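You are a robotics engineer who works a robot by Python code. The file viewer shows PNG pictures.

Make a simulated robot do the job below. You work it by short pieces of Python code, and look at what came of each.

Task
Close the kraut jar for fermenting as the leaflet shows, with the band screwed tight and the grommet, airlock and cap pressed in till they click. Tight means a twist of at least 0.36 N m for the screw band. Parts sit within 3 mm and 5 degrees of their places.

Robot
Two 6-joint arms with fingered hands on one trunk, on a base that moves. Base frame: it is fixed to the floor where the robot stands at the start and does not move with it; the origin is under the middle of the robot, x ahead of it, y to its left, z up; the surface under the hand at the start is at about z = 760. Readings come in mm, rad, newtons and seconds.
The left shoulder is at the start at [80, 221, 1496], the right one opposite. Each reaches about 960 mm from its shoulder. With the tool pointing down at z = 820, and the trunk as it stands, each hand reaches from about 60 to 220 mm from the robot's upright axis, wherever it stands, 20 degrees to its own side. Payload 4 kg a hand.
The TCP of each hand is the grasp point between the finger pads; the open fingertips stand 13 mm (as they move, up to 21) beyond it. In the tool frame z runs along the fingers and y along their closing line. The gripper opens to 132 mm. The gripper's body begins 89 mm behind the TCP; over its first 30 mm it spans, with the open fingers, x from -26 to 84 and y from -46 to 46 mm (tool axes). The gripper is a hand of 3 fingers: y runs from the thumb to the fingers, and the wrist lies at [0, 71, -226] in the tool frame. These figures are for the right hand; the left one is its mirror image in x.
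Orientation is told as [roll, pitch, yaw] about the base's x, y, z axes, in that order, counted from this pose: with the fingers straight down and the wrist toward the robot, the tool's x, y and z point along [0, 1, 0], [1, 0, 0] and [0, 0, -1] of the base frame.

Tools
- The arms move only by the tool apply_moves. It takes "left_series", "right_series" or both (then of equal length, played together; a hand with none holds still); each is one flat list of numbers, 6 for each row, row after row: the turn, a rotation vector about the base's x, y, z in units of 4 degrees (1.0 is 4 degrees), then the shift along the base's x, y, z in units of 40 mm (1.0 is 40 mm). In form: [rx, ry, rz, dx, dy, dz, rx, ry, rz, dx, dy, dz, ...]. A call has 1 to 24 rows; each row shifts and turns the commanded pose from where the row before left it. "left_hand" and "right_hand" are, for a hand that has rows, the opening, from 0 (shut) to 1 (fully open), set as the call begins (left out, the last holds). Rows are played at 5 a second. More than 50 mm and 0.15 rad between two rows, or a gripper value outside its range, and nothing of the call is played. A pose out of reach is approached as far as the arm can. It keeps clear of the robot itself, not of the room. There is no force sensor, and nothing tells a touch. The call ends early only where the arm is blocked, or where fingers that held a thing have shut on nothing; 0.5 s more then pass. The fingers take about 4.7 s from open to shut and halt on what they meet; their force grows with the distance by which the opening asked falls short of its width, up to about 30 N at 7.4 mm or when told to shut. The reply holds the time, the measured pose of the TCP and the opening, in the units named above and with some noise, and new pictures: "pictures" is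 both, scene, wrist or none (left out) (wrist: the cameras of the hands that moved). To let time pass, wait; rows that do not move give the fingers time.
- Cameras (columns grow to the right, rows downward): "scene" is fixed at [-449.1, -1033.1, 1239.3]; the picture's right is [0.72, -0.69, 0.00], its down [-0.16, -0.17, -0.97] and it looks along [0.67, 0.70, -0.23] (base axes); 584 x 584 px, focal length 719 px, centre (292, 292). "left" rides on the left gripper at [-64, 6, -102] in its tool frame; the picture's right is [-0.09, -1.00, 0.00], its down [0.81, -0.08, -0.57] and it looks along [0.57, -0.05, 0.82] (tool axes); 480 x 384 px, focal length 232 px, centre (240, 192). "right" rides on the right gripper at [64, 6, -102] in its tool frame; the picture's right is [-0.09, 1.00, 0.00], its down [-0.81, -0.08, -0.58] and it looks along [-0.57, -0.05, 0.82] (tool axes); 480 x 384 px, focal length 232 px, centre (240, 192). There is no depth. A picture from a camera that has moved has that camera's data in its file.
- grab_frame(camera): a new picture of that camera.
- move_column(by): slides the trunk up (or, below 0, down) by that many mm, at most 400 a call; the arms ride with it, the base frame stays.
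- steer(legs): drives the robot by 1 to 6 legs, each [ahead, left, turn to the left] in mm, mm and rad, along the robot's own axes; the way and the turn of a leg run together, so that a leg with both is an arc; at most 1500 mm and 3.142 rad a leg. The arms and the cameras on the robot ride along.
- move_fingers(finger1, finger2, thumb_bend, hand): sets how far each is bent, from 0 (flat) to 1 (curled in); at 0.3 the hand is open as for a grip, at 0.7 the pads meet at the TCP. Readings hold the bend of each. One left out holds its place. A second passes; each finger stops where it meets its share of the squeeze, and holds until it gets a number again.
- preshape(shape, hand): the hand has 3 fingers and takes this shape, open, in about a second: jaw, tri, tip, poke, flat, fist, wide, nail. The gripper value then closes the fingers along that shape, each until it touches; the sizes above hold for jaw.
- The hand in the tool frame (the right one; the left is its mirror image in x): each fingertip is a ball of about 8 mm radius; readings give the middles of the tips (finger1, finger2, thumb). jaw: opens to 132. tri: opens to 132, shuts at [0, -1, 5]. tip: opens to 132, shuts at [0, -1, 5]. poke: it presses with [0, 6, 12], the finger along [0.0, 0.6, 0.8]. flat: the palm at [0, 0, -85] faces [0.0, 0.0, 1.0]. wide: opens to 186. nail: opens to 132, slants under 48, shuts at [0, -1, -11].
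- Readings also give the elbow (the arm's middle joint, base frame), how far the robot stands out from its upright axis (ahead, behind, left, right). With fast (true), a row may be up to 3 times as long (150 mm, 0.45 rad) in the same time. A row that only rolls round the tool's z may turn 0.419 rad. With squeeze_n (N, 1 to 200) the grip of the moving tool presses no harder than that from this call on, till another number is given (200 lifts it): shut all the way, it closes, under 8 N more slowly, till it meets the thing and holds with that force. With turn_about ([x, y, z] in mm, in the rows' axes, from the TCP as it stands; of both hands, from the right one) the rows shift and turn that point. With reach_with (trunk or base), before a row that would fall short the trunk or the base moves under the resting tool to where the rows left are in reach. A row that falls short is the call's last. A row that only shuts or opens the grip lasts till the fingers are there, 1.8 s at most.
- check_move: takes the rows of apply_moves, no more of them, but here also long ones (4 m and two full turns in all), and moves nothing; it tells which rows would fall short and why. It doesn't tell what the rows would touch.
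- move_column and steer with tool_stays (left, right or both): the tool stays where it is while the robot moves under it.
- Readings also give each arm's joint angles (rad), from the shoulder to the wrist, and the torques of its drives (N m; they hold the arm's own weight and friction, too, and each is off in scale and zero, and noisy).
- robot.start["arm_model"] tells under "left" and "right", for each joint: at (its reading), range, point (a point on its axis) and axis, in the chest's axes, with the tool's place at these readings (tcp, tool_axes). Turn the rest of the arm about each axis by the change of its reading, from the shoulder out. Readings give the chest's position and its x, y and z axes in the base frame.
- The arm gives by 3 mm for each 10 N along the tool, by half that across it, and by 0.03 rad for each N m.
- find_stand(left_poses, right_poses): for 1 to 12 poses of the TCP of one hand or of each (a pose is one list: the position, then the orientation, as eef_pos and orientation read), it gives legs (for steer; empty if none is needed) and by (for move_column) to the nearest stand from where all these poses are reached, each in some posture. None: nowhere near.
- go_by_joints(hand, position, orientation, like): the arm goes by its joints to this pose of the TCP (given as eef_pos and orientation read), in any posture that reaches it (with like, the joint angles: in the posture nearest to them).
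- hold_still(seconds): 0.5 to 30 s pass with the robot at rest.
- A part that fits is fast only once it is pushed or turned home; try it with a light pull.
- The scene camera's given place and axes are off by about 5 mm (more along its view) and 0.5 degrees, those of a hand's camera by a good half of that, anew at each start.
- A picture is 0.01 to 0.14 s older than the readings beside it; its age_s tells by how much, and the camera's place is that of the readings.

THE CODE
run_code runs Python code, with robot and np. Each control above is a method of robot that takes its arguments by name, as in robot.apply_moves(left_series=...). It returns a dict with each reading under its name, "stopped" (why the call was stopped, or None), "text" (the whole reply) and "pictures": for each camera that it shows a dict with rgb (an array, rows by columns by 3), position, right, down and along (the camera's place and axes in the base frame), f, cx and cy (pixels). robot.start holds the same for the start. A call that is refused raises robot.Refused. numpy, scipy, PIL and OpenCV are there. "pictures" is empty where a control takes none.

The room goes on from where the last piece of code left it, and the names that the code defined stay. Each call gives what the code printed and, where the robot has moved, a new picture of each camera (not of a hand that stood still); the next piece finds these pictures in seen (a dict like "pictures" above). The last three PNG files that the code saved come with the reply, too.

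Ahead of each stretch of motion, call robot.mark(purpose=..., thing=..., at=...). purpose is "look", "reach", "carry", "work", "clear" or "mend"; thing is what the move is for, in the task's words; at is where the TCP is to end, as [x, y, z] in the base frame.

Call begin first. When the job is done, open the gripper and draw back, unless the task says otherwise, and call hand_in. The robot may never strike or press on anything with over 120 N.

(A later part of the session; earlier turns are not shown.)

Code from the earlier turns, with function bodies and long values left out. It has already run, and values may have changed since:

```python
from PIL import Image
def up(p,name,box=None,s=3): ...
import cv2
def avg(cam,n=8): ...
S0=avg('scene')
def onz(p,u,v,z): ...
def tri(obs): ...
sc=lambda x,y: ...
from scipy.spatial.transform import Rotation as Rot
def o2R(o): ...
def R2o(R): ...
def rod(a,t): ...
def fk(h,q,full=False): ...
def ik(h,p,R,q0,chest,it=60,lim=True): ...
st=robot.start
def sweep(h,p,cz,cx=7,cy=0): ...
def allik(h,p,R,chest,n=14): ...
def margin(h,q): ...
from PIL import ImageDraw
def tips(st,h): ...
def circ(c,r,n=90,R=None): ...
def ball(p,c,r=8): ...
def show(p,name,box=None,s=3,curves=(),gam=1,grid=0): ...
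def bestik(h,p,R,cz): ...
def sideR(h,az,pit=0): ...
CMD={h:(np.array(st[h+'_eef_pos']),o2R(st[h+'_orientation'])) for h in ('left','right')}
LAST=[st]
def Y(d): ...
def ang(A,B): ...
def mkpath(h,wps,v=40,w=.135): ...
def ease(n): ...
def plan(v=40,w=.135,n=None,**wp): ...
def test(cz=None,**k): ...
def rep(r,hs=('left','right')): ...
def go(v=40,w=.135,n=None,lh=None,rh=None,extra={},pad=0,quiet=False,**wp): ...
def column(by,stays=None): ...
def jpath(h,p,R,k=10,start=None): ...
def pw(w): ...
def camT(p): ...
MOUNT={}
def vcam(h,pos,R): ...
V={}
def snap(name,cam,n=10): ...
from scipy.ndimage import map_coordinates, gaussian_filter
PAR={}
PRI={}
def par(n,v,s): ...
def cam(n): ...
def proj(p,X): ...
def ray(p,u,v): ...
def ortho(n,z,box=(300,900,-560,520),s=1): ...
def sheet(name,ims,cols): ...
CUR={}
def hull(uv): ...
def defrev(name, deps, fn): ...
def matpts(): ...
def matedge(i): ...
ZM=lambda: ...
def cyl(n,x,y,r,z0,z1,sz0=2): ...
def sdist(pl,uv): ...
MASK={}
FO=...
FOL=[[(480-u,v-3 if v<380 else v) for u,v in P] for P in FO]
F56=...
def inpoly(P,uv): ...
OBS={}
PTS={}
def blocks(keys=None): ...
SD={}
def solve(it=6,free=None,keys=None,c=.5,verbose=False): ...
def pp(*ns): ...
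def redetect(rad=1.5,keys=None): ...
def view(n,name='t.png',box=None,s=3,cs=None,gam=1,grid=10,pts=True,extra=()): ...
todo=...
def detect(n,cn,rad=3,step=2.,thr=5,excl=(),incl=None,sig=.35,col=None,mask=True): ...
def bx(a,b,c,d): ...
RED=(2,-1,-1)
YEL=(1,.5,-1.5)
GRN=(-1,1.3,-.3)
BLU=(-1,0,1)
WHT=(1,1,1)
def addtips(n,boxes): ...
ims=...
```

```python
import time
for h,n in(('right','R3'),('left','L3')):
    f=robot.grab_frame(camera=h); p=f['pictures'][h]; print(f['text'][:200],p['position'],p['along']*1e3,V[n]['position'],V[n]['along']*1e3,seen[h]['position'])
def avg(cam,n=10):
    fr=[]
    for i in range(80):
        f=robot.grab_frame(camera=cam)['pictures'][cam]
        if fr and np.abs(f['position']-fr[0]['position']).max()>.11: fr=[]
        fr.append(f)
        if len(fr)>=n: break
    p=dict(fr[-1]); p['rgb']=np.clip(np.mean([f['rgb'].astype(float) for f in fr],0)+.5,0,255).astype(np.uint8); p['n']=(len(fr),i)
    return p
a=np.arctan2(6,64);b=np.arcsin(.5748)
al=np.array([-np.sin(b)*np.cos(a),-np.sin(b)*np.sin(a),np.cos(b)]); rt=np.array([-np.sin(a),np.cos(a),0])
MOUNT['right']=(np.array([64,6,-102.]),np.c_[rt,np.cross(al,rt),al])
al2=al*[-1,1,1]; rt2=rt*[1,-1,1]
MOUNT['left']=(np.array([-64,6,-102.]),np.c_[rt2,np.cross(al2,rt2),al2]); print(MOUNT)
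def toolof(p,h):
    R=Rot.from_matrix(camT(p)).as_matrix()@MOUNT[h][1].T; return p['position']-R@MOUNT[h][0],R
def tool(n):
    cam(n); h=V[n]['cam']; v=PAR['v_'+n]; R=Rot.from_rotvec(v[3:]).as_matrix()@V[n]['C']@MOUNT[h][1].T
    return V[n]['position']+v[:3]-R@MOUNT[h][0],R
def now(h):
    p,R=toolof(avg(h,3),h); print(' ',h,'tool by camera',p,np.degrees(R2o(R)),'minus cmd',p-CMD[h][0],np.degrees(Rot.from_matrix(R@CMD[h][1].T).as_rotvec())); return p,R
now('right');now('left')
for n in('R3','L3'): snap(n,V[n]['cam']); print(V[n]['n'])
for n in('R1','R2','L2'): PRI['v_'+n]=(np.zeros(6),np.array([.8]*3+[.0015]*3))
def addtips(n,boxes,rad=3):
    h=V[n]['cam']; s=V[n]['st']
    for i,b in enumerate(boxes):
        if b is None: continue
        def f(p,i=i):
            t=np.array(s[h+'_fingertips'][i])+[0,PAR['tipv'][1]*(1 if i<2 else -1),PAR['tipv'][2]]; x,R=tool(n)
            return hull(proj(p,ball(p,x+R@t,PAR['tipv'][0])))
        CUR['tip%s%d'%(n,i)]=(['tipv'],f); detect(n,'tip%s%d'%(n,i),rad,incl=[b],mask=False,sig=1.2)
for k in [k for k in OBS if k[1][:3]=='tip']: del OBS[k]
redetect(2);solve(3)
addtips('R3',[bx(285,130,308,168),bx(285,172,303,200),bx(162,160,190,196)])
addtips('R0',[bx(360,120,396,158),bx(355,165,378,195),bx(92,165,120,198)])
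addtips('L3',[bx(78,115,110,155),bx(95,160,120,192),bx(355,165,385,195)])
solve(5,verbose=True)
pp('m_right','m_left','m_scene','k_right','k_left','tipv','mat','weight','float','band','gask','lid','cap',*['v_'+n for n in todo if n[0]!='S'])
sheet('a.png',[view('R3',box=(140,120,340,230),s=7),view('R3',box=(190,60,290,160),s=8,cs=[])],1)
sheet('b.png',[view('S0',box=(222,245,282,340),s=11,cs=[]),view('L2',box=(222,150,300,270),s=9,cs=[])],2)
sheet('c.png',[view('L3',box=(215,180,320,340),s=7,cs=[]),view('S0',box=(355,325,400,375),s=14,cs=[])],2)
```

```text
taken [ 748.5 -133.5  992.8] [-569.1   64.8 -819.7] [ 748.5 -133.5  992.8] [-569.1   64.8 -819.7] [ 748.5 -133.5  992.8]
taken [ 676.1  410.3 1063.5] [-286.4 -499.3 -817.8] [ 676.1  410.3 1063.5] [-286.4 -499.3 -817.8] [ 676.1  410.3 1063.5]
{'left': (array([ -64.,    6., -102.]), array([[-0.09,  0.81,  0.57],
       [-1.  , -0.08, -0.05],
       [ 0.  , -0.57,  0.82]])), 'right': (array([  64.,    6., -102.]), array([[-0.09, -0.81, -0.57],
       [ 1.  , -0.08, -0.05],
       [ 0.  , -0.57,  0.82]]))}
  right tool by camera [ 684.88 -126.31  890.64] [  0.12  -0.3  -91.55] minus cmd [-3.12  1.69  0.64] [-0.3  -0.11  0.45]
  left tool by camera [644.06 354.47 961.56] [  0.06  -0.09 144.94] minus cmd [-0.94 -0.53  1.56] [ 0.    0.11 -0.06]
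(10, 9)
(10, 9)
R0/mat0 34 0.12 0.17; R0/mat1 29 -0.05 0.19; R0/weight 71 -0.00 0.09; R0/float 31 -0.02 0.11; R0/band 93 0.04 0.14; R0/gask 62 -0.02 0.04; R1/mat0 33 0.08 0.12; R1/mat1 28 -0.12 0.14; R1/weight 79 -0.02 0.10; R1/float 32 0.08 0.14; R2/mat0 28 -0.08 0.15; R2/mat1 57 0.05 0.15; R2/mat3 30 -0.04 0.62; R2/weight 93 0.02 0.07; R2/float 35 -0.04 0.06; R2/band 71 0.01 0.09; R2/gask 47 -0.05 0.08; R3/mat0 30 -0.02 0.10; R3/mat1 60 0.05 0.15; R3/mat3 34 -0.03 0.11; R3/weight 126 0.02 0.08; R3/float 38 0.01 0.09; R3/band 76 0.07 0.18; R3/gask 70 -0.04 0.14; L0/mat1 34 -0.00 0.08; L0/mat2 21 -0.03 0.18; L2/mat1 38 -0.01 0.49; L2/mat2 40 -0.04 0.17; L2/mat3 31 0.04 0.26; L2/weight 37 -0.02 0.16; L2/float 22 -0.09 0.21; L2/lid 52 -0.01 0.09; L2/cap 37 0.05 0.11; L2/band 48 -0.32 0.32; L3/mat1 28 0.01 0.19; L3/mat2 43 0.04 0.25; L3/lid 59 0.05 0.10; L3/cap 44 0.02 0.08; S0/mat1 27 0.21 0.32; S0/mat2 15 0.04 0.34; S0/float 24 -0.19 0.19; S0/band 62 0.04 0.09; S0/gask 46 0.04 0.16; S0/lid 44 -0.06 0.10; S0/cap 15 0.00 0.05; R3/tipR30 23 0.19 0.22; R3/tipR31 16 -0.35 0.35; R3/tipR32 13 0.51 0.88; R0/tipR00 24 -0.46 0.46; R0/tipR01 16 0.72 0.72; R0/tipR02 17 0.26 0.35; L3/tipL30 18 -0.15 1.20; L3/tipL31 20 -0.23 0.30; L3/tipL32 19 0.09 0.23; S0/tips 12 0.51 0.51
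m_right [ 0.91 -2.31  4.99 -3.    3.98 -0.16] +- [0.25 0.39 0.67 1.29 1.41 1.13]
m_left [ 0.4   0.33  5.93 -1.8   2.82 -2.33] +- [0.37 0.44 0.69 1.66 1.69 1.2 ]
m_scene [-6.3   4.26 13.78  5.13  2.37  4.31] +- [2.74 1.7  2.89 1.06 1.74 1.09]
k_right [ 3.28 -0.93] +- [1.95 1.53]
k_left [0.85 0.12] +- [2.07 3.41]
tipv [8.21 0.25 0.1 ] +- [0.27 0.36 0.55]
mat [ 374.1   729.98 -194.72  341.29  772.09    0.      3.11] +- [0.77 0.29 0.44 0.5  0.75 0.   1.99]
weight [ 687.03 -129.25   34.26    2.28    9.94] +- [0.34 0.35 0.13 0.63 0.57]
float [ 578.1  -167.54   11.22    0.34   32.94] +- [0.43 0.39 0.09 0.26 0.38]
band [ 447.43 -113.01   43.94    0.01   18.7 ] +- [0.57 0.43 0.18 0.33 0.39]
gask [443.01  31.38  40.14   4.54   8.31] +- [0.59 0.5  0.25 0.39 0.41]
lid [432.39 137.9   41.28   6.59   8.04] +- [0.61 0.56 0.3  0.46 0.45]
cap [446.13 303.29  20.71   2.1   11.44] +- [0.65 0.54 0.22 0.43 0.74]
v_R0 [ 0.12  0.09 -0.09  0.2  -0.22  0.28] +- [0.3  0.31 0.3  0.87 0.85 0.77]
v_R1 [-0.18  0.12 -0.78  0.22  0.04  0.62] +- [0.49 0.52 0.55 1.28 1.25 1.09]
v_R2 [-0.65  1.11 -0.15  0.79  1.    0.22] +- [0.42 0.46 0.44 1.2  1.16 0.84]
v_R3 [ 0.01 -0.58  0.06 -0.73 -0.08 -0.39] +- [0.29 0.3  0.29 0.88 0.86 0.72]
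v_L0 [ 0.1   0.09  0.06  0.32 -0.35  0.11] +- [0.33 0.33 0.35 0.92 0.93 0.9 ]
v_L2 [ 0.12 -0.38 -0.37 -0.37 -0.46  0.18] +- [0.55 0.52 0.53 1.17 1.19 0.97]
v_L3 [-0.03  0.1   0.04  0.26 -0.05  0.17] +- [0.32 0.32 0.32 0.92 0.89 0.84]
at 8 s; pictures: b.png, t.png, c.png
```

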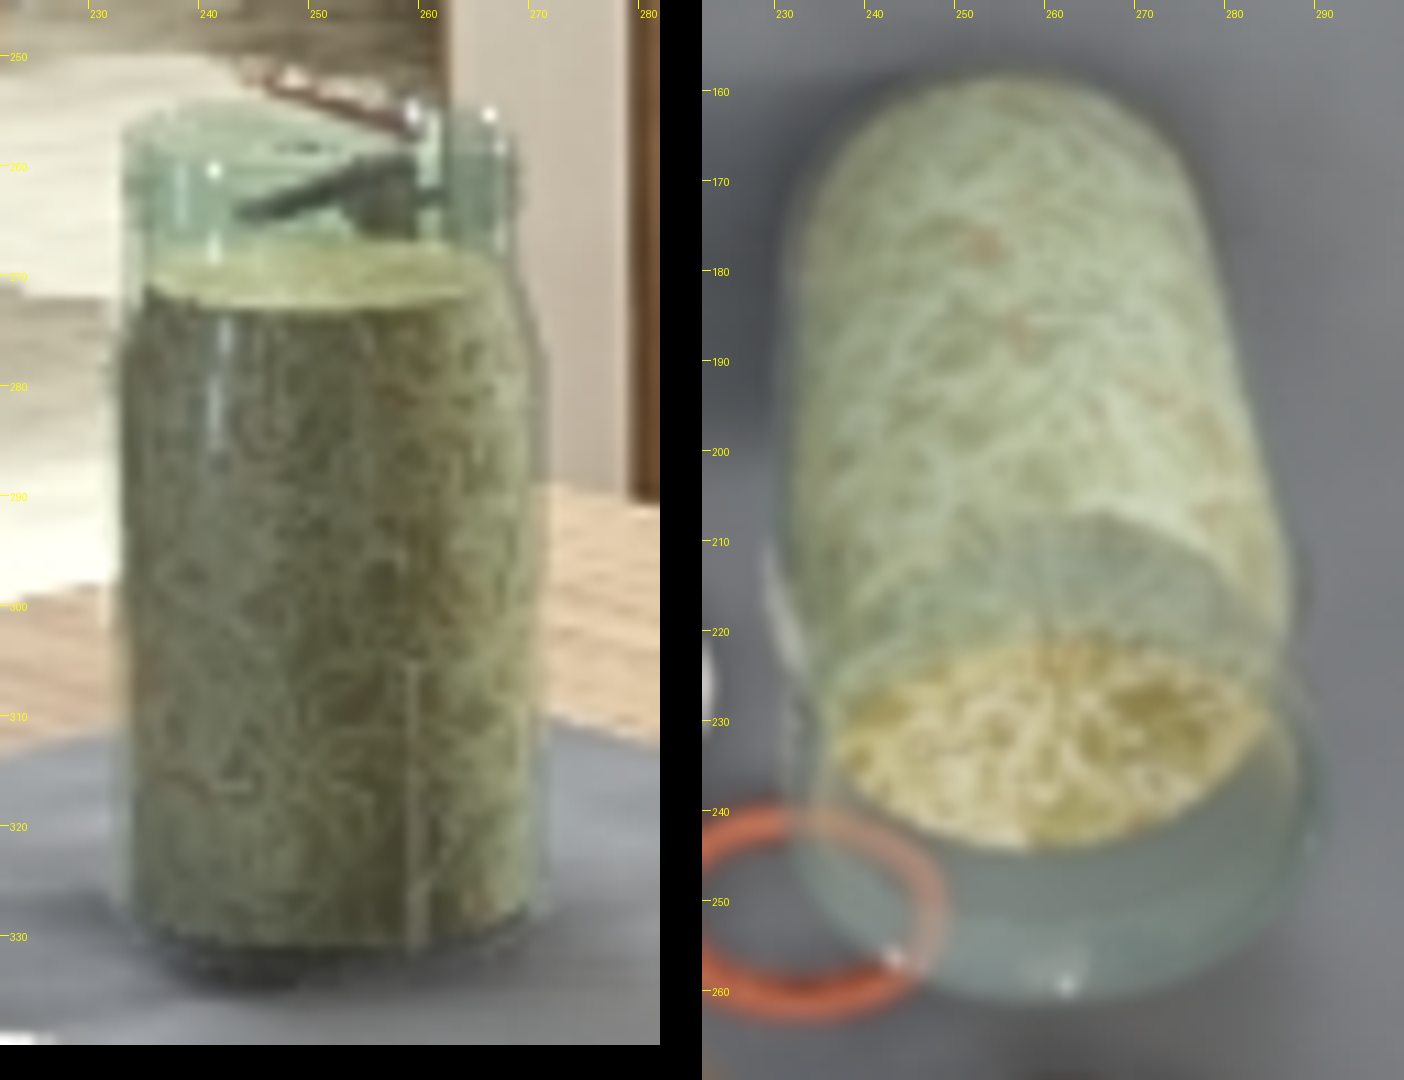

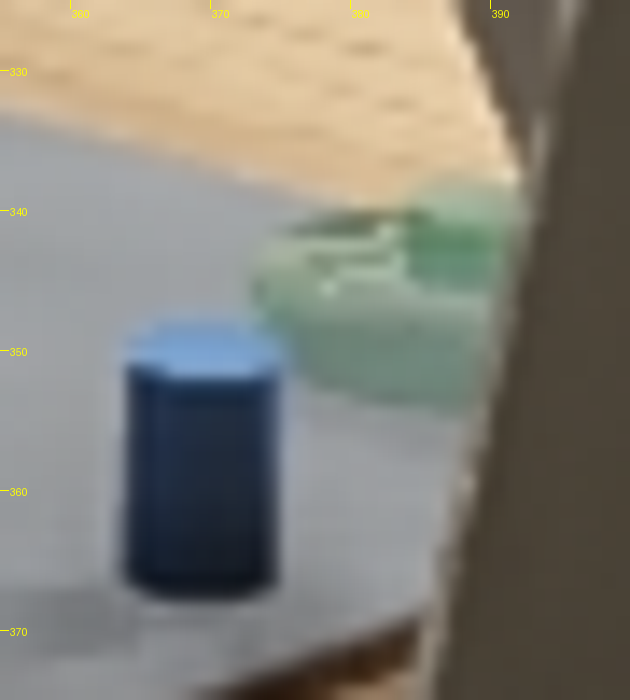

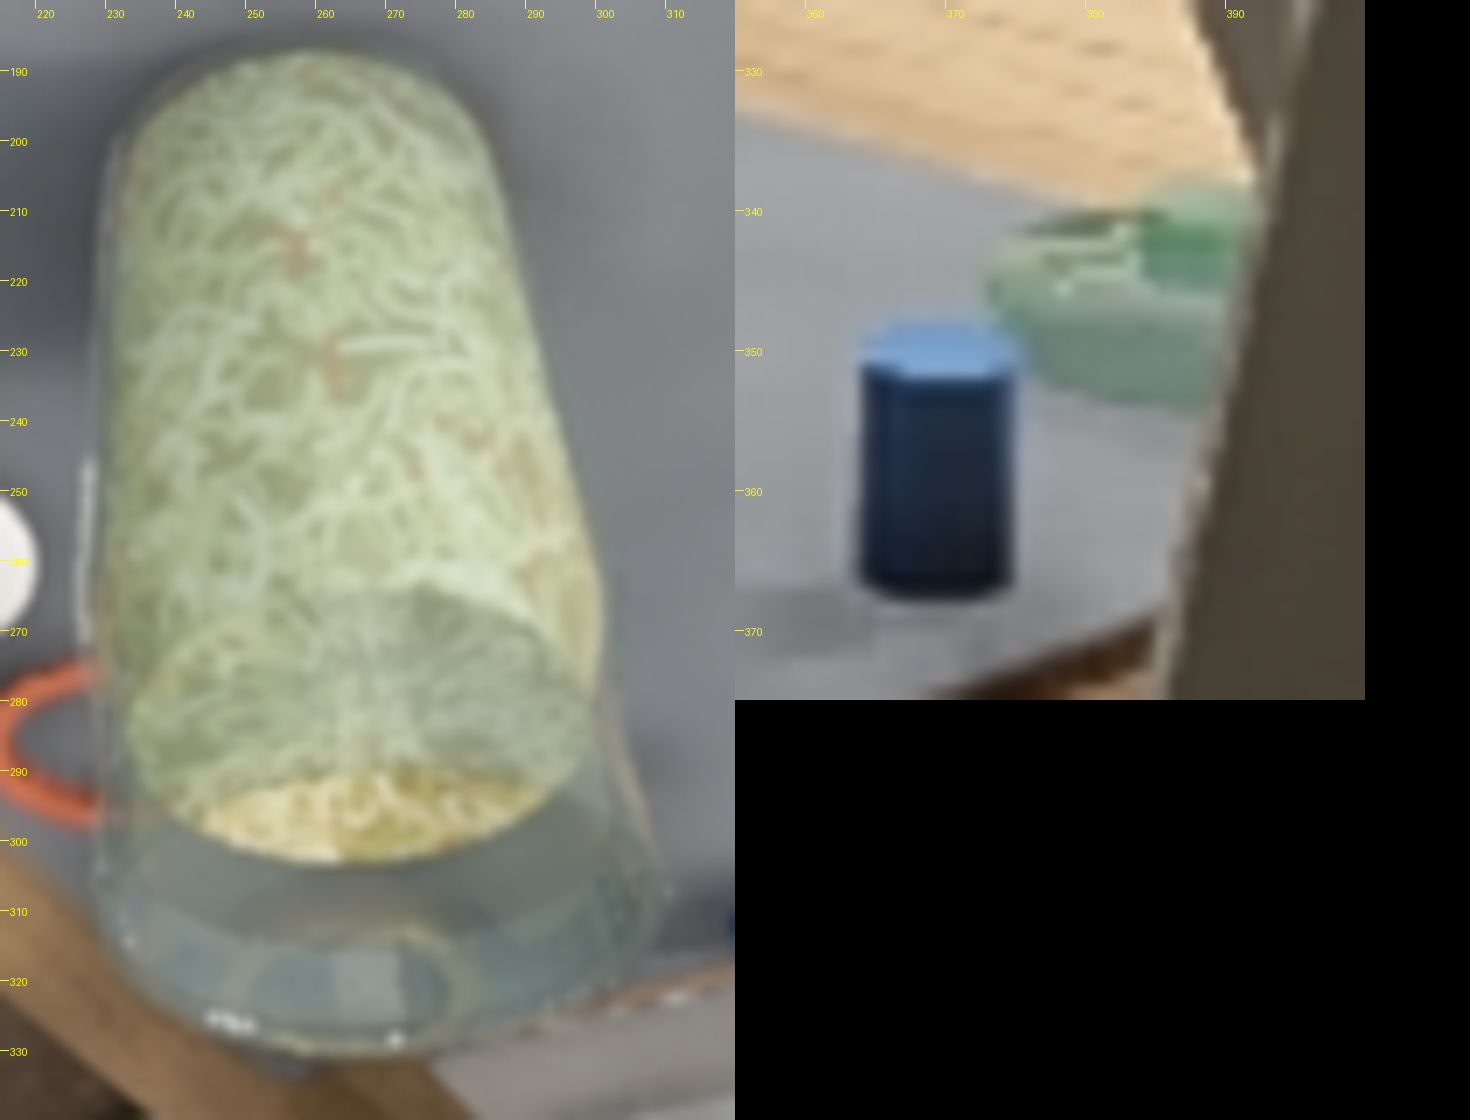

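```python
import os
def view(n,name=None,box=None,s=3,cs=None,gam=1,grid=10,pts=True,extra=(),lv=None):
    p=cam(n)
    if lv: p['rgb']=np.clip((p['rgb'].astype(float)-lv[0])*255/(lv[1]-lv[0]),0,255).astype(np.uint8)
    show(p,'t.bmp',box,s,extra,gam,grid); im=Image.open('t.bmp').copy(); d=ImageDraw.Draw(im); o=np.array(box[:2] if box else (0,0))
    for cn in (cs if cs is not None else [k[1] for k in OBS if k[0]==n]):
        pl=(CUR[cn][1](p)-o)*s
        if len(pl)>1: d.line([tuple(x) for x in np.clip(pl,-1e4,1e4)],fill='cyan',width=1)
        if pts and (n,cn) in OBS:
            for u,v in (OBS[(n,cn)][0]-o)*s: d.ellipse([u-1.2,v-1.2,u+1.2,v+1.2],fill='yellow')
    if name: im.save(name)
    return im
T3=lambda *o: tri([(cam(n),u,v) for n,u,v in o])
print('kraut',T3(('S0',251,270),('L2',260,226),('L3',266,284.5)))
print('rim',T3(('S0',251,257.5),('L2',261,241),('L3',268.5,310)))
k=T3(('S0',251,270),('L2',260,226),('L3',266,284.5))[0]
par('jar',[k[0],k[1]],[10,10]); par('kraut',[35,k[2],39.5,779,k[2]-18],[5,8,5,8,10]); par('neck',[40,k[2]+28],[4,8])
J=lambda z: [*PAR['jar'],z]
defrev('ktop',['jar','kraut'],lambda: [(J(PAR['kraut'][1]),PAR['kraut'][0])])
defrev('kbody',['jar','kraut'],lambda: [(J(PAR['kraut'][1]),PAR['kraut'][0]),(J(PAR['kraut'][3]),PAR['kraut'][2]),(J(PAR['kraut'][4]),PAR['kraut'][2])])
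defrev('neck',['jar','neck'],lambda: [(J(PAR['neck'][1]),PAR['neck'][0]),(J(PAR['neck'][1]-20),PAR['neck'][0])])
KR=(.6,1,-.8)
for rad in(3,2,1.5):
    for n in('L2','L3','R2'): detect(n,'kbody',rad,col=KR)
    detect('L0','kbody',rad,col=KR,incl=[bx(420,30,480,150)])
    detect('S0','kbody',rad,incl=[bx(225,277,240,310)]); detect('S0','ktop',rad,col=WHT,incl=[bx(236,271,262,280)])
    detect('L2','neck',rad,col=GRN,thr=1,incl=[bx(250,228,300,270)]);detect('L3','neck',rad,col=GRN,thr=1,incl=[bx(220,300,320,340)]);detect('S0','neck',rad,col=GRN,thr=1,incl=[bx(220,250,243,266),bx(262,250,280,266)])
    solve(4,free=['jar','kraut','neck'])
pp('jar','kraut','neck')
par('knob',[12,24],[3,5]); defrev('knob',['weight','knob','mat'],lambda: [([*PAR['weight'][:2],ZM()+PAR['knob'][1]],PAR['knob'][0]),([*PAR['weight'][:2],ZM()+13],PAR['knob'][0])])
sheet('a.png',[view('R3',box=(190,60,290,160),s=8,cs=['knob'],lv=(70,150)),view('S0',box=(355,325,400,375),s=14,cs=['knob','weight'])],2)
sheet('b.png',[view('S0',box=(222,245,282,340),s=8),view('L2',box=(222,150,300,270),s=6),view('L3',box=(220,180,315,340),s=5)],3)
# leaflet edge
a=ray(cam('R1'),212.5,175);b=ray(cam('R1'),121,362);nn=np.cross(a,b);c=cam('S0');d=ray(c,356,246.7)
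LC=c['position']+d*((cam('R1')['position']-c['position'])@nn)/(d@nn); print('leaflet corner',LC,proj(cam('R1'),LC),proj(cam('L2'),LC))
print(T3(('R0',215.3,175.7),('R1',212.5,174.7),('R2',311.5,128.3)),T3(('R0',114.5,181.2),('R1',131,226),('R2',304,227.5),('R3',317.7,270.5),('S0',337.6,397.3)))
```

```text
kraut (array([586.12, 191.62, 908.63]), [array([-0.3,  0.1]), array([0.2, 0.1]), array([0.4, 0.1])])
rim (array([585.88, 191.4 , 937.06]), [array([-0.6,  0.2]), array([0.6, 0.1]), array([0.4, 0.3])])
jar [585.43 190.38] +- [0.1  0.15]
kraut [ 35.95 909.06  41.56 776.31 892.29] +- [0.28 0.19 0.12 0.36 1.72]
neck [ 40.13 938.09] +- [0.18 0.21]
leaflet corner [ 471.9  -220.34 1025.32] [106.17 392.32] [304.49 413.7 ]
(array([ 621.93, -224.11,  765.37]), [array([0.3, 0.1]), array([-0.3, -0.3]), array([0.3, 0.3])]) (array([ 430.18, -220.04,  763.59]), [array([-0.4,  0.2]), array([0.2, 0.2]), array([-0.4,  0. ]), array([-0. , -0.7]), array([-0. , -0.1])])
at 8 s; pictures: a.png, b.png
```

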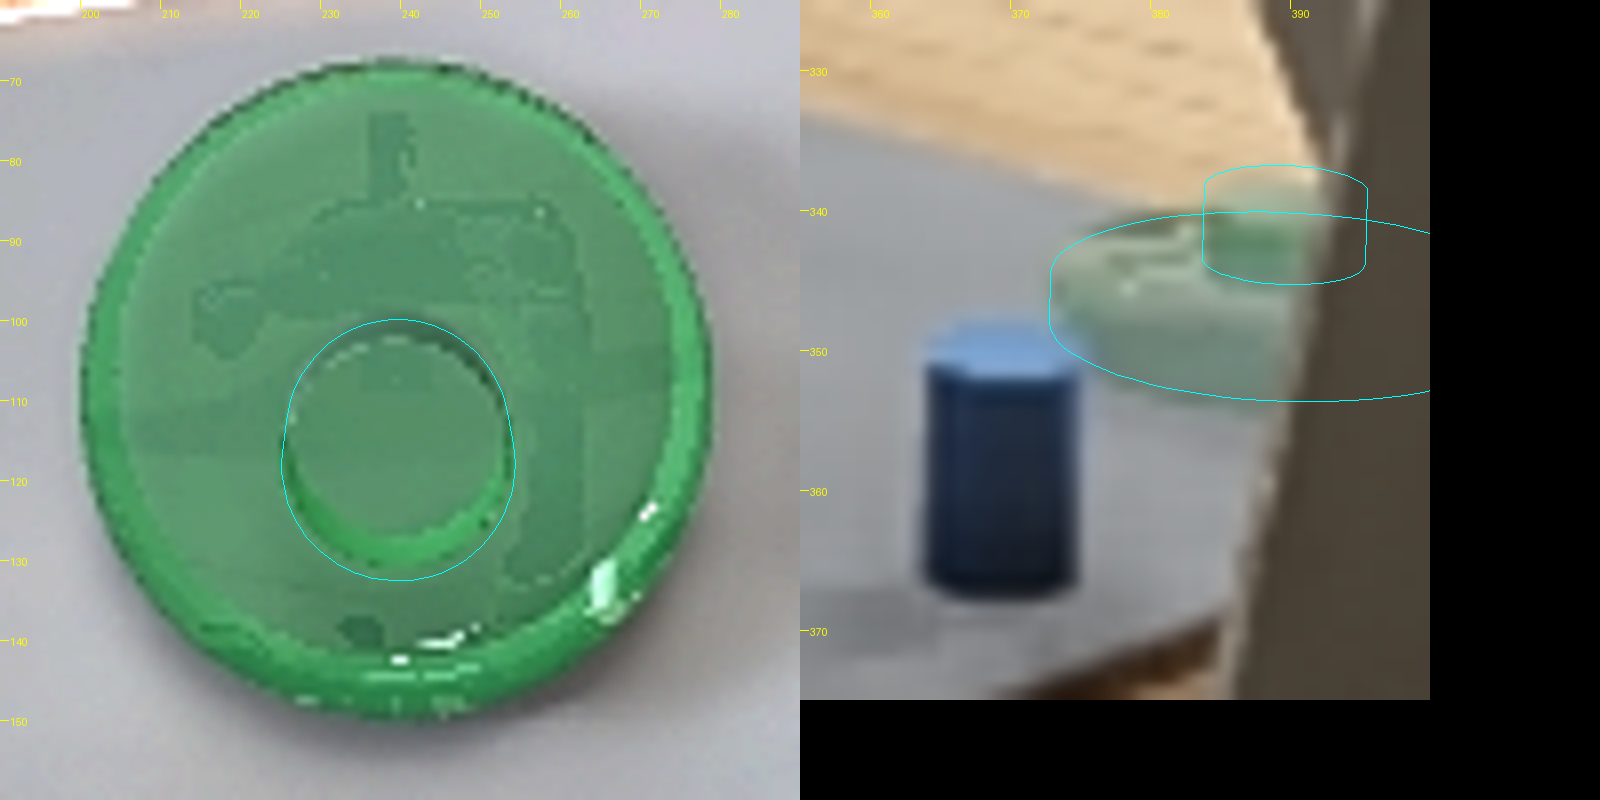

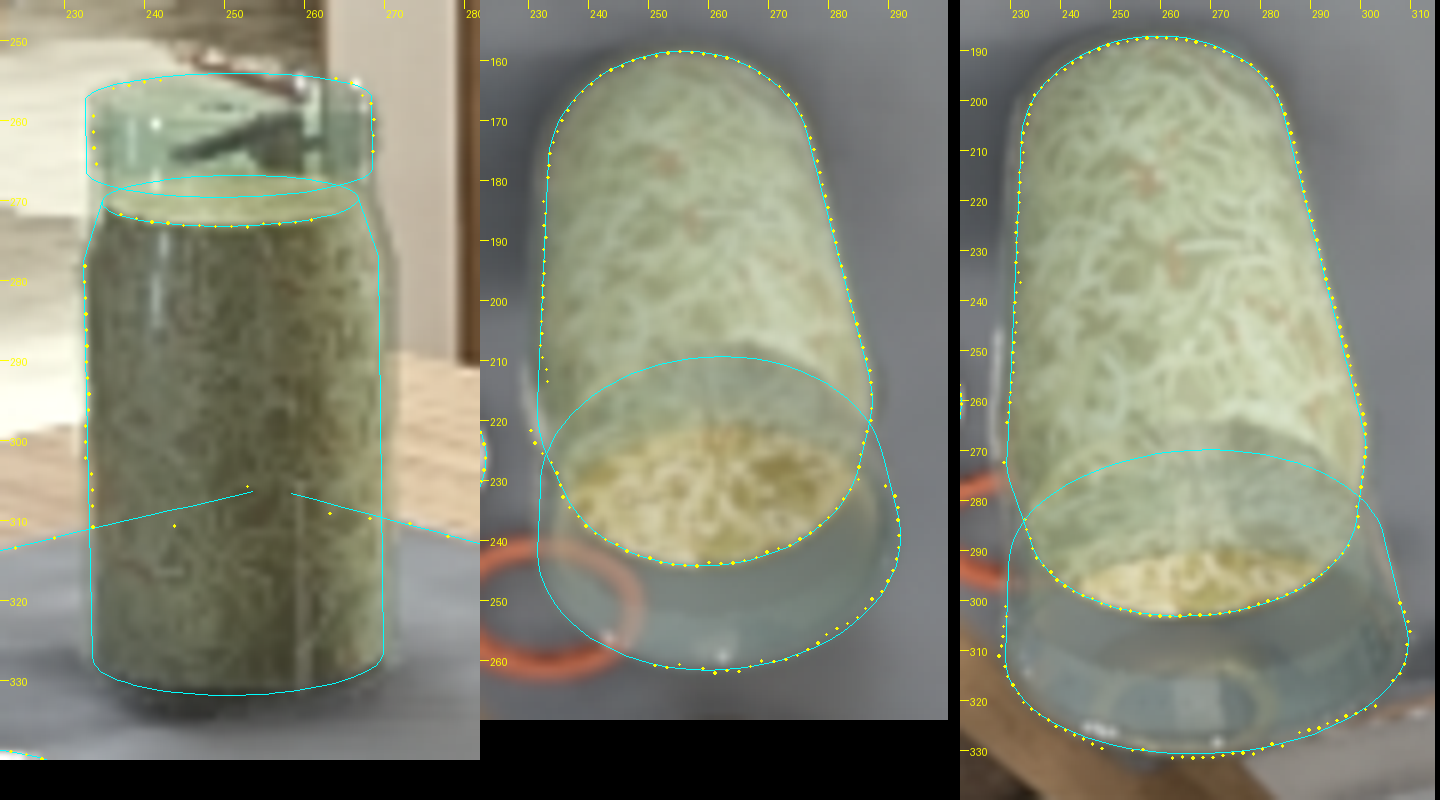

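```python
def woodmask(n,z,box):
    p=cam(n); a=p['rgb'].astype(int); m=((a[...,0]-a[...,2])>35)&((a[...,1]-a[...,2])>18)&((a[...,0]-a[...,1])<55)&((a[...,0]-a[...,1])>15)
    m=m.astype(np.uint8)*255
    for P in MASK.get(n,[]): cv2.fillPoly(m,[np.int32(P)],0)
    old=V[n]['rgb']; V[n]['rgb']=m; o=ortho(n,z,box); V[n]['rgb']=old; return o>250
par('table',[763],[8])
def woodmatch(ns,z=763,box=(320,925,-620,470),w=22):
    O={};M={}
    for n in ns:
        g=np.log(ortho(n,z,box).astype(np.float32).mean(2)+5); O[n]=gaussian_filter(g,1.5)-gaussian_filter(g,5); M[n]=woodmask(n,z,box)
    out={}
    for i in range(w+10,box[1]-box[0]-w-10,30):
        for j in range(w+10,box[3]-box[2]-w-10,30):
            ok=[n for n in ns if M[n][i-w-9:i+w+10,j-w-9:j+w+10].all()]
            if len(ok)<2: continue
            X=np.array([box[0]+i,box[2]+j,z],float); ok.sort(key=lambda n: np.linalg.norm(V[n]['position']-X)); a=ok[0]
            for b in ok[1:]:
                r=cv2.matchTemplate(O[b][i-w-5:i+w+6,j-w-5:j+w+6],O[a][i-w:i+w+1,j-w:j+w+1],cv2.TM_CCOEFF_NORMED); u,v=np.unravel_index(r.argmax(),r.shape)
                if r.max()<.8 or u in(0,10) or v in(0,10): continue
                cu=r[u-1,v]+r[u+1,v]-2*r[u,v]; cv=r[u,v-1]+r[u,v+1]-2*r[u,v]
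                if max(cu,cv)>-.02: continue
                d=np.array([u-5+(r[u-1,v]-r[u+1,v])/2/cu,v-5+(r[u,v-1]-r[u,v+1])/2/cv,0])
                out.setdefault((a,b),[]).append(np.r_[proj(cam(a),X),proj(cam(b),X+d)])
    for (a,b),L in out.items():
        L=np.array(L); ca=V[a]['cam']
        def fn(a=a,L=L):
            p=cam(a); return np.array([onz(p,u,v,PAR['table'][0]) for u,v in L[:,:2]])
        PTS[(b,'wood'+a)]=(['table','m_'+ca,'k_'+ca,'v_'+a],fn,L[:,2:],.25)
    print({k:len(v) for k,v in out.items()})
woodmatch(['R0','R1','R2','R3','L0','L2','L3'])
def addpt(name,obs,sg=.5):
    X=T3(*obs)[0]; par(name,X,[50]*3)
    for n,u,v in obs: PTS[(n,name)]=([name],lambda: PAR[name],np.array([u,v]),sg)
addpt('p1',[('R0',114.5,181.2),('R1',131,226),('R2',304,227.5),('R3',317.7,270.5),('S0',337.6,397.3)])
PRI['mat'][0][6]=6;PRI['mat'][1][6]=1
for n in('float','band'): PRI[n][1][3]=1.0
solve(4,verbose=False)
pp('m_right','m_left','m_scene','k_right','k_left','tipv','table','p1','mat','weight','float','band','gask','lid','cap','jar','kraut','neck',*['v_'+n for n in todo if n[0]!='S'])
def segd(P,a,b):
    t=np.clip((P-a)@(b-a)/((b-a)@(b-a)),0,1); return np.linalg.norm(P-a-t[:,None]*(b-a),axis=1).min()
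s_=np.linspace(0,1,25)
LEAF=np.array([np.array([622,-222,765])*(1-a)+np.array([472,-218,1026])*a+[-11*b,-430*b,0] for a in s_ for b in s_])
def caps(h,q,ch):
    x,R,pts,axs=fk(h,q,True); o=np.array(ch)+[3,0,-3]; pts=pts+o; x=x+o; u=(pts[5]-pts[4])/np.linalg.norm(pts[5]-pts[4]); sx=1 if h=='right' else -1
    return [(pts[1],pts[3],55),(pts[3]-55*axs[3],pts[3]+55*axs[3],55),(pts[3],pts[4],48),(pts[4],pts[4]+45*u,44),(pts[4],pts[5],32),(pts[5]-40*u,pts[5],42),(pts[5]-35*axs[5],pts[5]+35*axs[5],40),(pts[5],pts[6],42),(x+R@[0,10,-160],x+R@[0,0,-125],46),(x+R@[40*sx,6,-112],x+R@[68*sx,6,-112],24)]
def leafclear(h,q,ch): return min(segd(LEAF,a,b)-r for a,b,r in caps(h,q,ch))
print('now',leafclear('right',LAST[0]['right_joint angles'],LAST[0]['chest position']))
for cz in(1400,1420,1440,1460):
    for yw in(-92,-105,-120,-135,-150,-165):
        o=[]
        for z in(950,920,890,860,830,798):
            q=bestik('right',[687,-129,z],Y(yw),cz); o.append(None if q is None else (round(leafclear('right',q,[5,0,cz])),round(q[3],2)))
        print(cz,yw,[('%d/%.2f'%x if x else '-') for x in o])
```

```text
{('L3', 'L2'): 17, ('R1', 'R0'): 44, ('R2', 'R1'): 8, ('R2', 'R0'): 7, ('R3', 'R2'): 2, ('R3', 'R1'): 2, ('R3', 'R0'): 2, ('L0', 'L2'): 11, ('L3', 'L0'): 10, ('L0', 'L3'): 2}
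m_right [ 0.99 -2.3   5.02 -2.12  3.55 -0.03] +- [0.23 0.36 0.65 1.02 1.28 1.04]
m_left [ 0.57  0.35  6.21 -0.2   1.8  -2.49] +- [0.28 0.39 0.6  1.29 1.25 1.04]
m_scene [-7.42  2.11 10.13  3.43  2.76  3.28] +- [2.41 1.82 2.39 1.12 1.54 0.96]
k_right [2.05 0.31] +- [1.76 1.25]
k_left [-0.68 -0.53] +- [1.72 1.53]
tipv [8.29 0.43 0.28] +- [0.26 0.35 0.53]
table [761.32] +- [0.71]
p1 [ 429.96 -219.98  763.01] +- [0.94 0.73 0.96]
mat [ 372.88  730.17 -194.93  341.18  770.98    0.      5.43] +- [0.65 0.26 0.42 0.41 0.63 0.   0.87]
weight [ 687.1  -129.21   34.38    2.68   10.21] +- [0.33 0.33 0.12 0.6  0.55]
float [ 578.11 -167.45   11.3     1.49   33.64] +- [0.4  0.38 0.09 0.44 0.39]
band [ 447.06 -112.82   44.01    0.55   19.33] +- [0.5  0.41 0.17 0.4  0.41]
gask [442.54  31.94  40.41   5.1    8.6 ] +- [0.48 0.42 0.24 0.4  0.42]
lid [431.75 138.02  41.42   6.99   8.29] +- [0.51 0.51 0.29 0.46 0.45]
cap [445.24 303.59  20.81   2.22  11.41] +- [0.54 0.48 0.21 0.41 0.71]
jar [585.1  190.09] +- [0.29 0.31]
kraut [ 35.85 908.53  41.95 776.23 890.97] +- [0.33 0.56 0.14 0.74 1.79]
neck [ 40.1  937.61] +- [0.19 0.56]
v_R0 [ 0.2   0.2  -0.05 -0.15 -0.13  0.85] +- [0.29 0.3  0.28 0.83 0.81 0.65]
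v_R1 [-0.34 -0.2  -0.58  0.94 -0.51  1.4 ] +- [0.44 0.38 0.41 1.01 1.1  0.74]
v_R2 [-0.77  1.2   0.15  0.48  0.89 -0.13] +- [0.39 0.43 0.35 1.07 1.1  0.7 ]
v_R3 [ 0.03 -0.59 -0.02 -0.68  0.01 -1.05] +- [0.28 0.29 0.27 0.84 0.82 0.68]
v_L0 [ 0.16 -0.01 -0.07  0.06 -0.3   0.03] +- [0.31 0.32 0.3  0.88 0.88 0.8 ]
v_L2 [ 0.21 -0.53 -0.24 -0.45  0.34  0.34] +- [0.42 0.45 0.35 1.04 0.94 0.74]
v_L3 [-0.12  0.12  0.06  0.31 -0.18 -0.01] +- [0.29 0.31 0.27 0.86 0.82 0.71]
now 24.258868037092753
1400 -92 ['46/1.16', '35/1.09', '26/1.00', '18/0.90', '12/0.78', '10/0.58']
1400 -105 ['41/1.24', '31/1.18', '22/1.10', '11/1.01', '0/0.90', '-7/0.75']
1400 -120 ['40/1.33', '31/1.27', '18/1.19', '6/1.11', '-6/1.01', '-15/0.88']
1400 -135 ['42/1.39', '32/1.33', '19/1.27', '8/1.19', '-1/1.09', '-9/0.97']
1400 -150 ['47/1.44', '35/1.38', '24/1.31', '15/1.24', '8/1.15', '4/1.03']
1400 -165 ['-', '-', '-', '24/1.26', '19/1.17', '16/1.06']
1420 -92 ['58/1.11', '48/1.03', '40/0.94', '33/0.82', '29/0.67', '39/0.35']
1420 -105 ['53/1.20', '43/1.13', '34/1.04', '23/0.94', '14/0.81', '10/0.62']
1420 -120 ['51/1.29', '42/1.22', '29/1.14', '17/1.05', '6/0.93', '-3/0.78']
1420 -135 ['53/1.35', '41/1.29', '29/1.21', '17/1.12', '7/1.02', '-2/0.88']
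1420 -150 ['57/1.40', '44/1.34', '33/1.26', '23/1.18', '15/1.08', '7/0.95']
1420 -165 ['-', '-', '39/1.29', '31/1.20', '24/1.10', '18/0.98']
1440 -92 ['71/1.06', '62/0.97', '54/0.87', '49/0.73', '49/0.51', '-']
1440 -105 ['65/1.15', '56/1.07', '46/0.98', '36/0.86', '29/0.70', '34/0.41']
1440 -120 ['63/1.24', '53/1.17', '40/1.08', '28/0.97', '18/0.84', '12/0.65']
1440 -135 ['64/1.31', '51/1.24', '39/1.16', '27/1.06', '17/0.94', '8/0.78']
1440 -150 ['66/1.36', '54/1.29', '42/1.21', '32/1.11', '22/1.00', '14/0.85']
1440 -165 ['-', '59/1.31', '48/1.23', '38/1.14', '30/1.03', '23/0.88']
1460 -92 ['84/1.00', '76/0.90', '71/0.78', '67/0.60', '-', '-']
1460 -105 ['78/1.10', '70/1.01', '59/0.90', '51/0.76', '48/0.55', '-']
1460 -120 ['75/1.19', '64/1.11', '51/1.01', '41/0.89', '33/0.73', '34/0.46']
1460 -135 ['75/1.27', '62/1.19', '49/1.09', '38/0.98', '29/0.84', '22/0.64']
1460 -150 ['76/1.31', '63/1.24', '52/1.15', '41/1.04', '32/0.91', '24/0.73']
1460 -165 ['-', '68/1.26', '57/1.17', '47/1.07', '39/0.94', '31/0.77']
at 8 s; pictures: none, as the robot has not moved
```

```python
for i in range(4):
    r=robot.hold_still(seconds=.5); LAST[0]=r
    for h in('right','left'):
        p,R=toolof(avg(h,1),h); print(h,r[h+'_eef_pos'],r[h+'_orientation'],p,R2o(R)*1e3,r[h+'_joint angles'],r['chest position'])
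for cz in(1400,1410):
    for yw in(-92,-85,-80,-75,-70):
        o=[]
        for z in(980,950,920,890,860,830,798,790):
            q=bestik('right',[687,-129,z-3],Y(yw),cz); o.append(None if q is None else (round(leafclear('right',q,[5,0,cz])),round(q[3],2)))
        print(cz,yw,[('%d/%.2f'%x if x else '-') for x in o])
P,z,t=matpts()
view('S0','a.png',(280,375,360,410),16,cs=[],extra=[np.linspace([*P[0],zz],[*P[k],zz],150) for zz in(771,761) for k in(1,3)])
```

```text
right [686.9, -128.3, 888.3] [0.004, -0.006, -1.597] [ 685.24 -126.23  890.36] [    1.69    -5.27 -1597.64] [-0.038, 0.644, 0.0, 1.023, 0.691, -1.595, 1.677] [5.4, 0.6, 1400.4]
left [644.9, 354.9, 961.4] [-0.001, -0.001, 2.532] [644.82 355.45 961.16] [  -0.55   -0.84 2529.93] [0.335, 0.471, 0.0, 1.518, 0.548, -1.536, 2.306] [5.4, 0.6, 1400.4]
right [686.9, -128.3, 888.1] [0.004, -0.006, -1.597] [ 685.22 -126.32  890.18] [    1.46    -5.25 -1597.7 ] [-0.038, 0.644, 0.0, 1.021, 0.691, -1.595, 1.677] [5.5, 0.6, 1400.4]
left [644.9, 354.9, 961.2] [-0.001, -0.001, 2.532] [644.81 355.46 960.96] [  -0.5    -1.01 2529.96] [0.333, 0.471, 0.0, 1.518, 0.548, -1.536, 2.306] [5.5, 0.6, 1400.4]
right [686.9, -128.3, 888.1] [0.004, -0.006, -1.597] [ 685.23 -126.32  890.17] [    1.55    -5.26 -1597.71] [-0.038, 0.644, 0.0, 1.021, 0.691, -1.595, 1.677] [5.5, 0.6, 1400.4]
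left [644.9, 354.9, 961.2] [-0.001, -0.001, 2.532] [644.81 355.46 960.96] [  -0.52   -0.99 2529.89] [0.333, 0.471, 0.0, 1.518, 0.548, -1.536, 2.306] [5.5, 0.6, 1400.4]
right [686.8, -128.3, 888.1] [0.004, -0.006, -1.597] [ 685.23 -126.32  890.17] [    1.55    -5.26 -1597.71] [-0.038, 0.644, 0.0, 1.021, 0.691, -1.595, 1.677] [5.4, 0.6, 1400.4]
left [644.9, 354.9, 961.2] [-0.001, -0.001, 2.532] [644.71 355.46 960.96] [  -0.58   -0.96 2529.91] [0.333, 0.471, 0.0, 1.518, 0.548, -1.536, 2.306] [5.4, 0.6, 1400.4]
1400 -92 ['58/1.21', '45/1.15', '34/1.08', '25/1.00', '17/0.89', '11/0.76', '10/0.56', '13/0.48']
1400 -85 ['62/1.16', '50/1.10', '38/1.03', '29/0.94', '22/0.83', '18/0.68', '27/0.41', '-']
1400 -80 ['66/1.12', '53/1.06', '42/0.98', '33/0.89', '27/0.77', '25/0.61', '-', '-']
1400 -75 ['70/1.08', '58/1.02', '47/0.94', '38/0.84', '33/0.72', '35/0.53', '-', '-']
1400 -70 ['75/1.05', '62/0.98', '52/0.90', '44/0.79', '40/0.65', '48/0.41', '-', '-']
1410 -92 ['63/1.19', '51/1.13', '41/1.05', '32/0.96', '25/0.85', '19/0.71', '23/0.46', '32/0.32']
1410 -85 ['68/1.14', '56/1.08', '45/1.00', '36/0.90', '30/0.78', '29/0.62', '-', '-']
1410 -80 ['72/1.10', '59/1.04', '49/0.96', '41/0.86', '36/0.73', '37/0.53', '-', '-']
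1410 -75 ['76/1.06', '64/1.00', '54/0.91', '46/0.80', '42/0.66', '50/0.42', '-', '-']
1410 -70 ['80/1.03', '69/0.95', '59/0.87', '52/0.75', '51/0.59', '-', '-', '-']
at 10 s; pictures: scene, a.png
```

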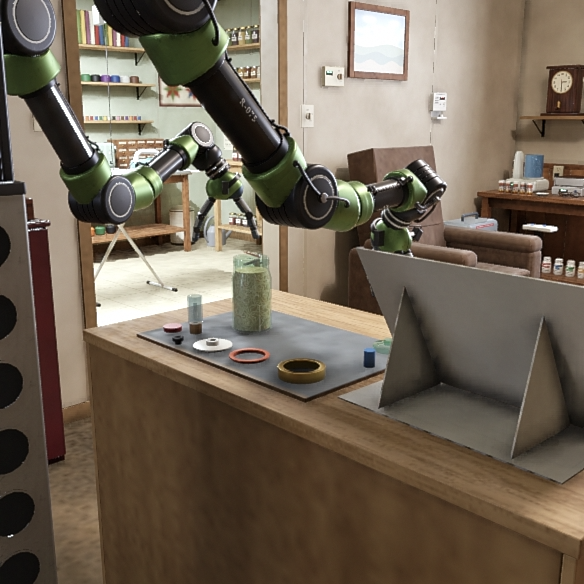

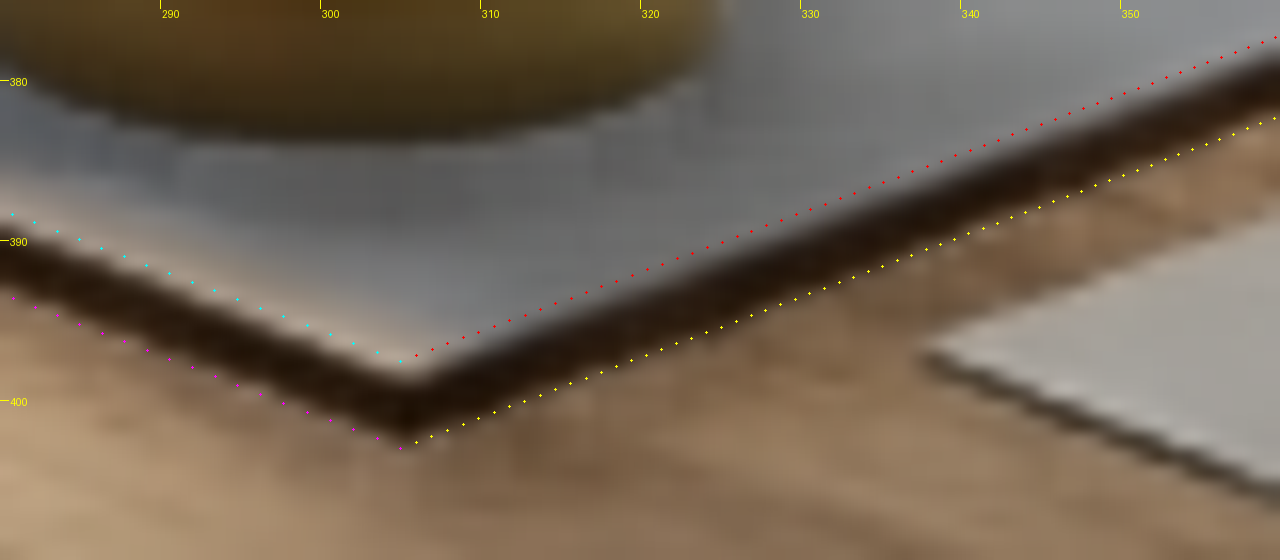

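```python
def setprior(n):
    p=V[n];h=p['cam']
    if h=='scene': return
    s=p['st']; R=o2R(s[h+'_orientation']); pos=np.array(s[h+'_eef_pos'])+R@MOUNT[h][0]; C=Rot.from_matrix(camT(p)).as_matrix()
    m=np.r_[pos-p['position'],Rot.from_matrix(R@MOUNT[h][1]@C.T).as_rotvec()]/2
    old=PAR.get('v_'+n); par('v_'+n,m,[.5]*3+[.0012]*3)
for n in V: setprior(n)
def snap(name,c,n=10):
    p=avg(c,n); p['cam']=c; p['st']={k:v for k,v in LAST[0].items() if k!='pictures'}; V[name]=p; setprior(name); return p
def sync(n):
    h=V[n]['cam']; p,R=tool(n)
    print(' ',h,'true',p,np.degrees(R2o(R)),'minus cmd',p-CMD[h][0],np.degrees(Rot.from_matrix(R@CMD[h][1].T).as_rotvec())); CMD[h]=(p,R)
PRI['mat'][0][6]=8
solve(4)
pp('m_right','m_left','table','mat','weight','float','band','gask','lid','cap','jar','kraut','neck')
for n in todo:
    if n[0]!='S': print(n,(PAR['v_'+n]-PRI['v_'+n][0])/PRI['v_'+n][1])
sync('R3')
W=PAR['weight'][:2]
tgt=np.r_[W-1.1*Y(-87)[:2,1],825]
test(right=[(tgt,Y(-87)),(tgt-[0,0,28],Y(-87))],v=25)
robot.mark(purpose='reach',thing='glass weight',at=[*tgt[:2],797])
r=go(right=[(tgt,Y(-87))],v=22,rh=36)
print(leafclear('right',r['right_joint angles'],r['chest position']),r['right_fingertips'])
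snap('R4','right');snap('S4','scene')
PAR['knob'][:]=[11.5,23]
view('R4','a.png',None,3,cs=['weight','knob','mat0','mat1','float','band','gask'])
view('S4','b.png',(260,160,460,370),5,cs=[])
```

```text
m_right [ 0.82 -2.23  4.96 -2.88  4.35 -0.87] +- [0.23 0.36 0.67 1.05 1.31 1.07]
m_left [ 0.63  0.25  6.27 -0.57  1.43 -3.17] +- [0.28 0.4  0.62 1.3  1.28 1.12]
table [760.33] +- [0.74]
mat [ 372.14  730.33 -196.16  340.84  770.23    0.      6.96] +- [0.7  0.29 0.46 0.46 0.66 0.   0.87]
weight [ 687.41 -130.08   34.53    2.54    9.88] +- [0.36 0.36 0.12 0.6  0.55]
float [ 578.08 -168.59   11.34    1.31   33.53] +- [0.43 0.41 0.09 0.44 0.39]
band [ 446.54 -113.94   44.18    0.38   19.19] +- [0.55 0.44 0.17 0.4  0.4 ]
gask [441.9   31.26  40.48   4.88   8.46] +- [0.53 0.44 0.25 0.4  0.42]
lid [431.01 137.28  41.53   6.91   8.21] +- [0.56 0.53 0.3  0.46 0.45]
cap [444.31 303.27  20.87   2.18  11.43] +- [0.59 0.53 0.22 0.41 0.71]
jar [584.78 189.62] +- [0.32 0.35]
kraut [ 36.   908.09  42.06 775.38 890.48] +- [0.33 0.57 0.14 0.75 1.81]
neck [ 40.22 937.3 ] +- [0.2  0.57]
R0 [ 0.67  0.59 -0.57 -0.23 -0.13  0.67]
R1 [-0.49 -0.59 -1.    0.7  -0.03  1.48]
R2 [-0.11  0.1   0.21 -0.41 -0.07 -0.57]
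R3 [-0.03 -1.23  1.28 -0.21  0.93 -1.17]
L0 [ 0.66  0.1  -0.38 -0.09 -0.41  0.43]
L2 [-0.11 -0.17 -0.53 -0.08  0.02 -0.01]
L3 [-0.12  0.49  0.25  0.3  -0.17 -0.26]
  right true [ 685.57 -127.91  890.33] [  0.17  -0.34 -91.6 ] minus cmd [-2.43  0.09  0.33] [-0.34 -0.16  0.4 ]
right 4 rows; margins 0.44 0.50 0.55 0.41 end q [-0.03  0.81  0.44  0.72 -1.34  1.35] elbow [ 378.03 -210.48 1170.88]
every row is in reach
right fingertips at the last pose, as now bent (base frame): [[700.0, -165.0, 793.0], [676.0, -166.0, 793.0], [684.0, -93.0, 794.0]]
t 12.4 stopped None chest [5.5, 0.5, 1400.4]
  right [686.5, -129.8, 826.4] [  0.06   0.46 -87.55] err [-0.85 -0.82  1.4 ] w 35.8 q [-0.03  0.71  0.71  0.71 -1.46  1.46] tau [ 2.77 22.1   6.4   0.73 -0.08 -0.04]
13.860758150056078 [[11.2, 25.7, 5.4], [-11.7, 25.9, 4.9], [0.8, -27.0, 4.2]]
at 12 s; pictures: scene, right, a.png, b.png
```

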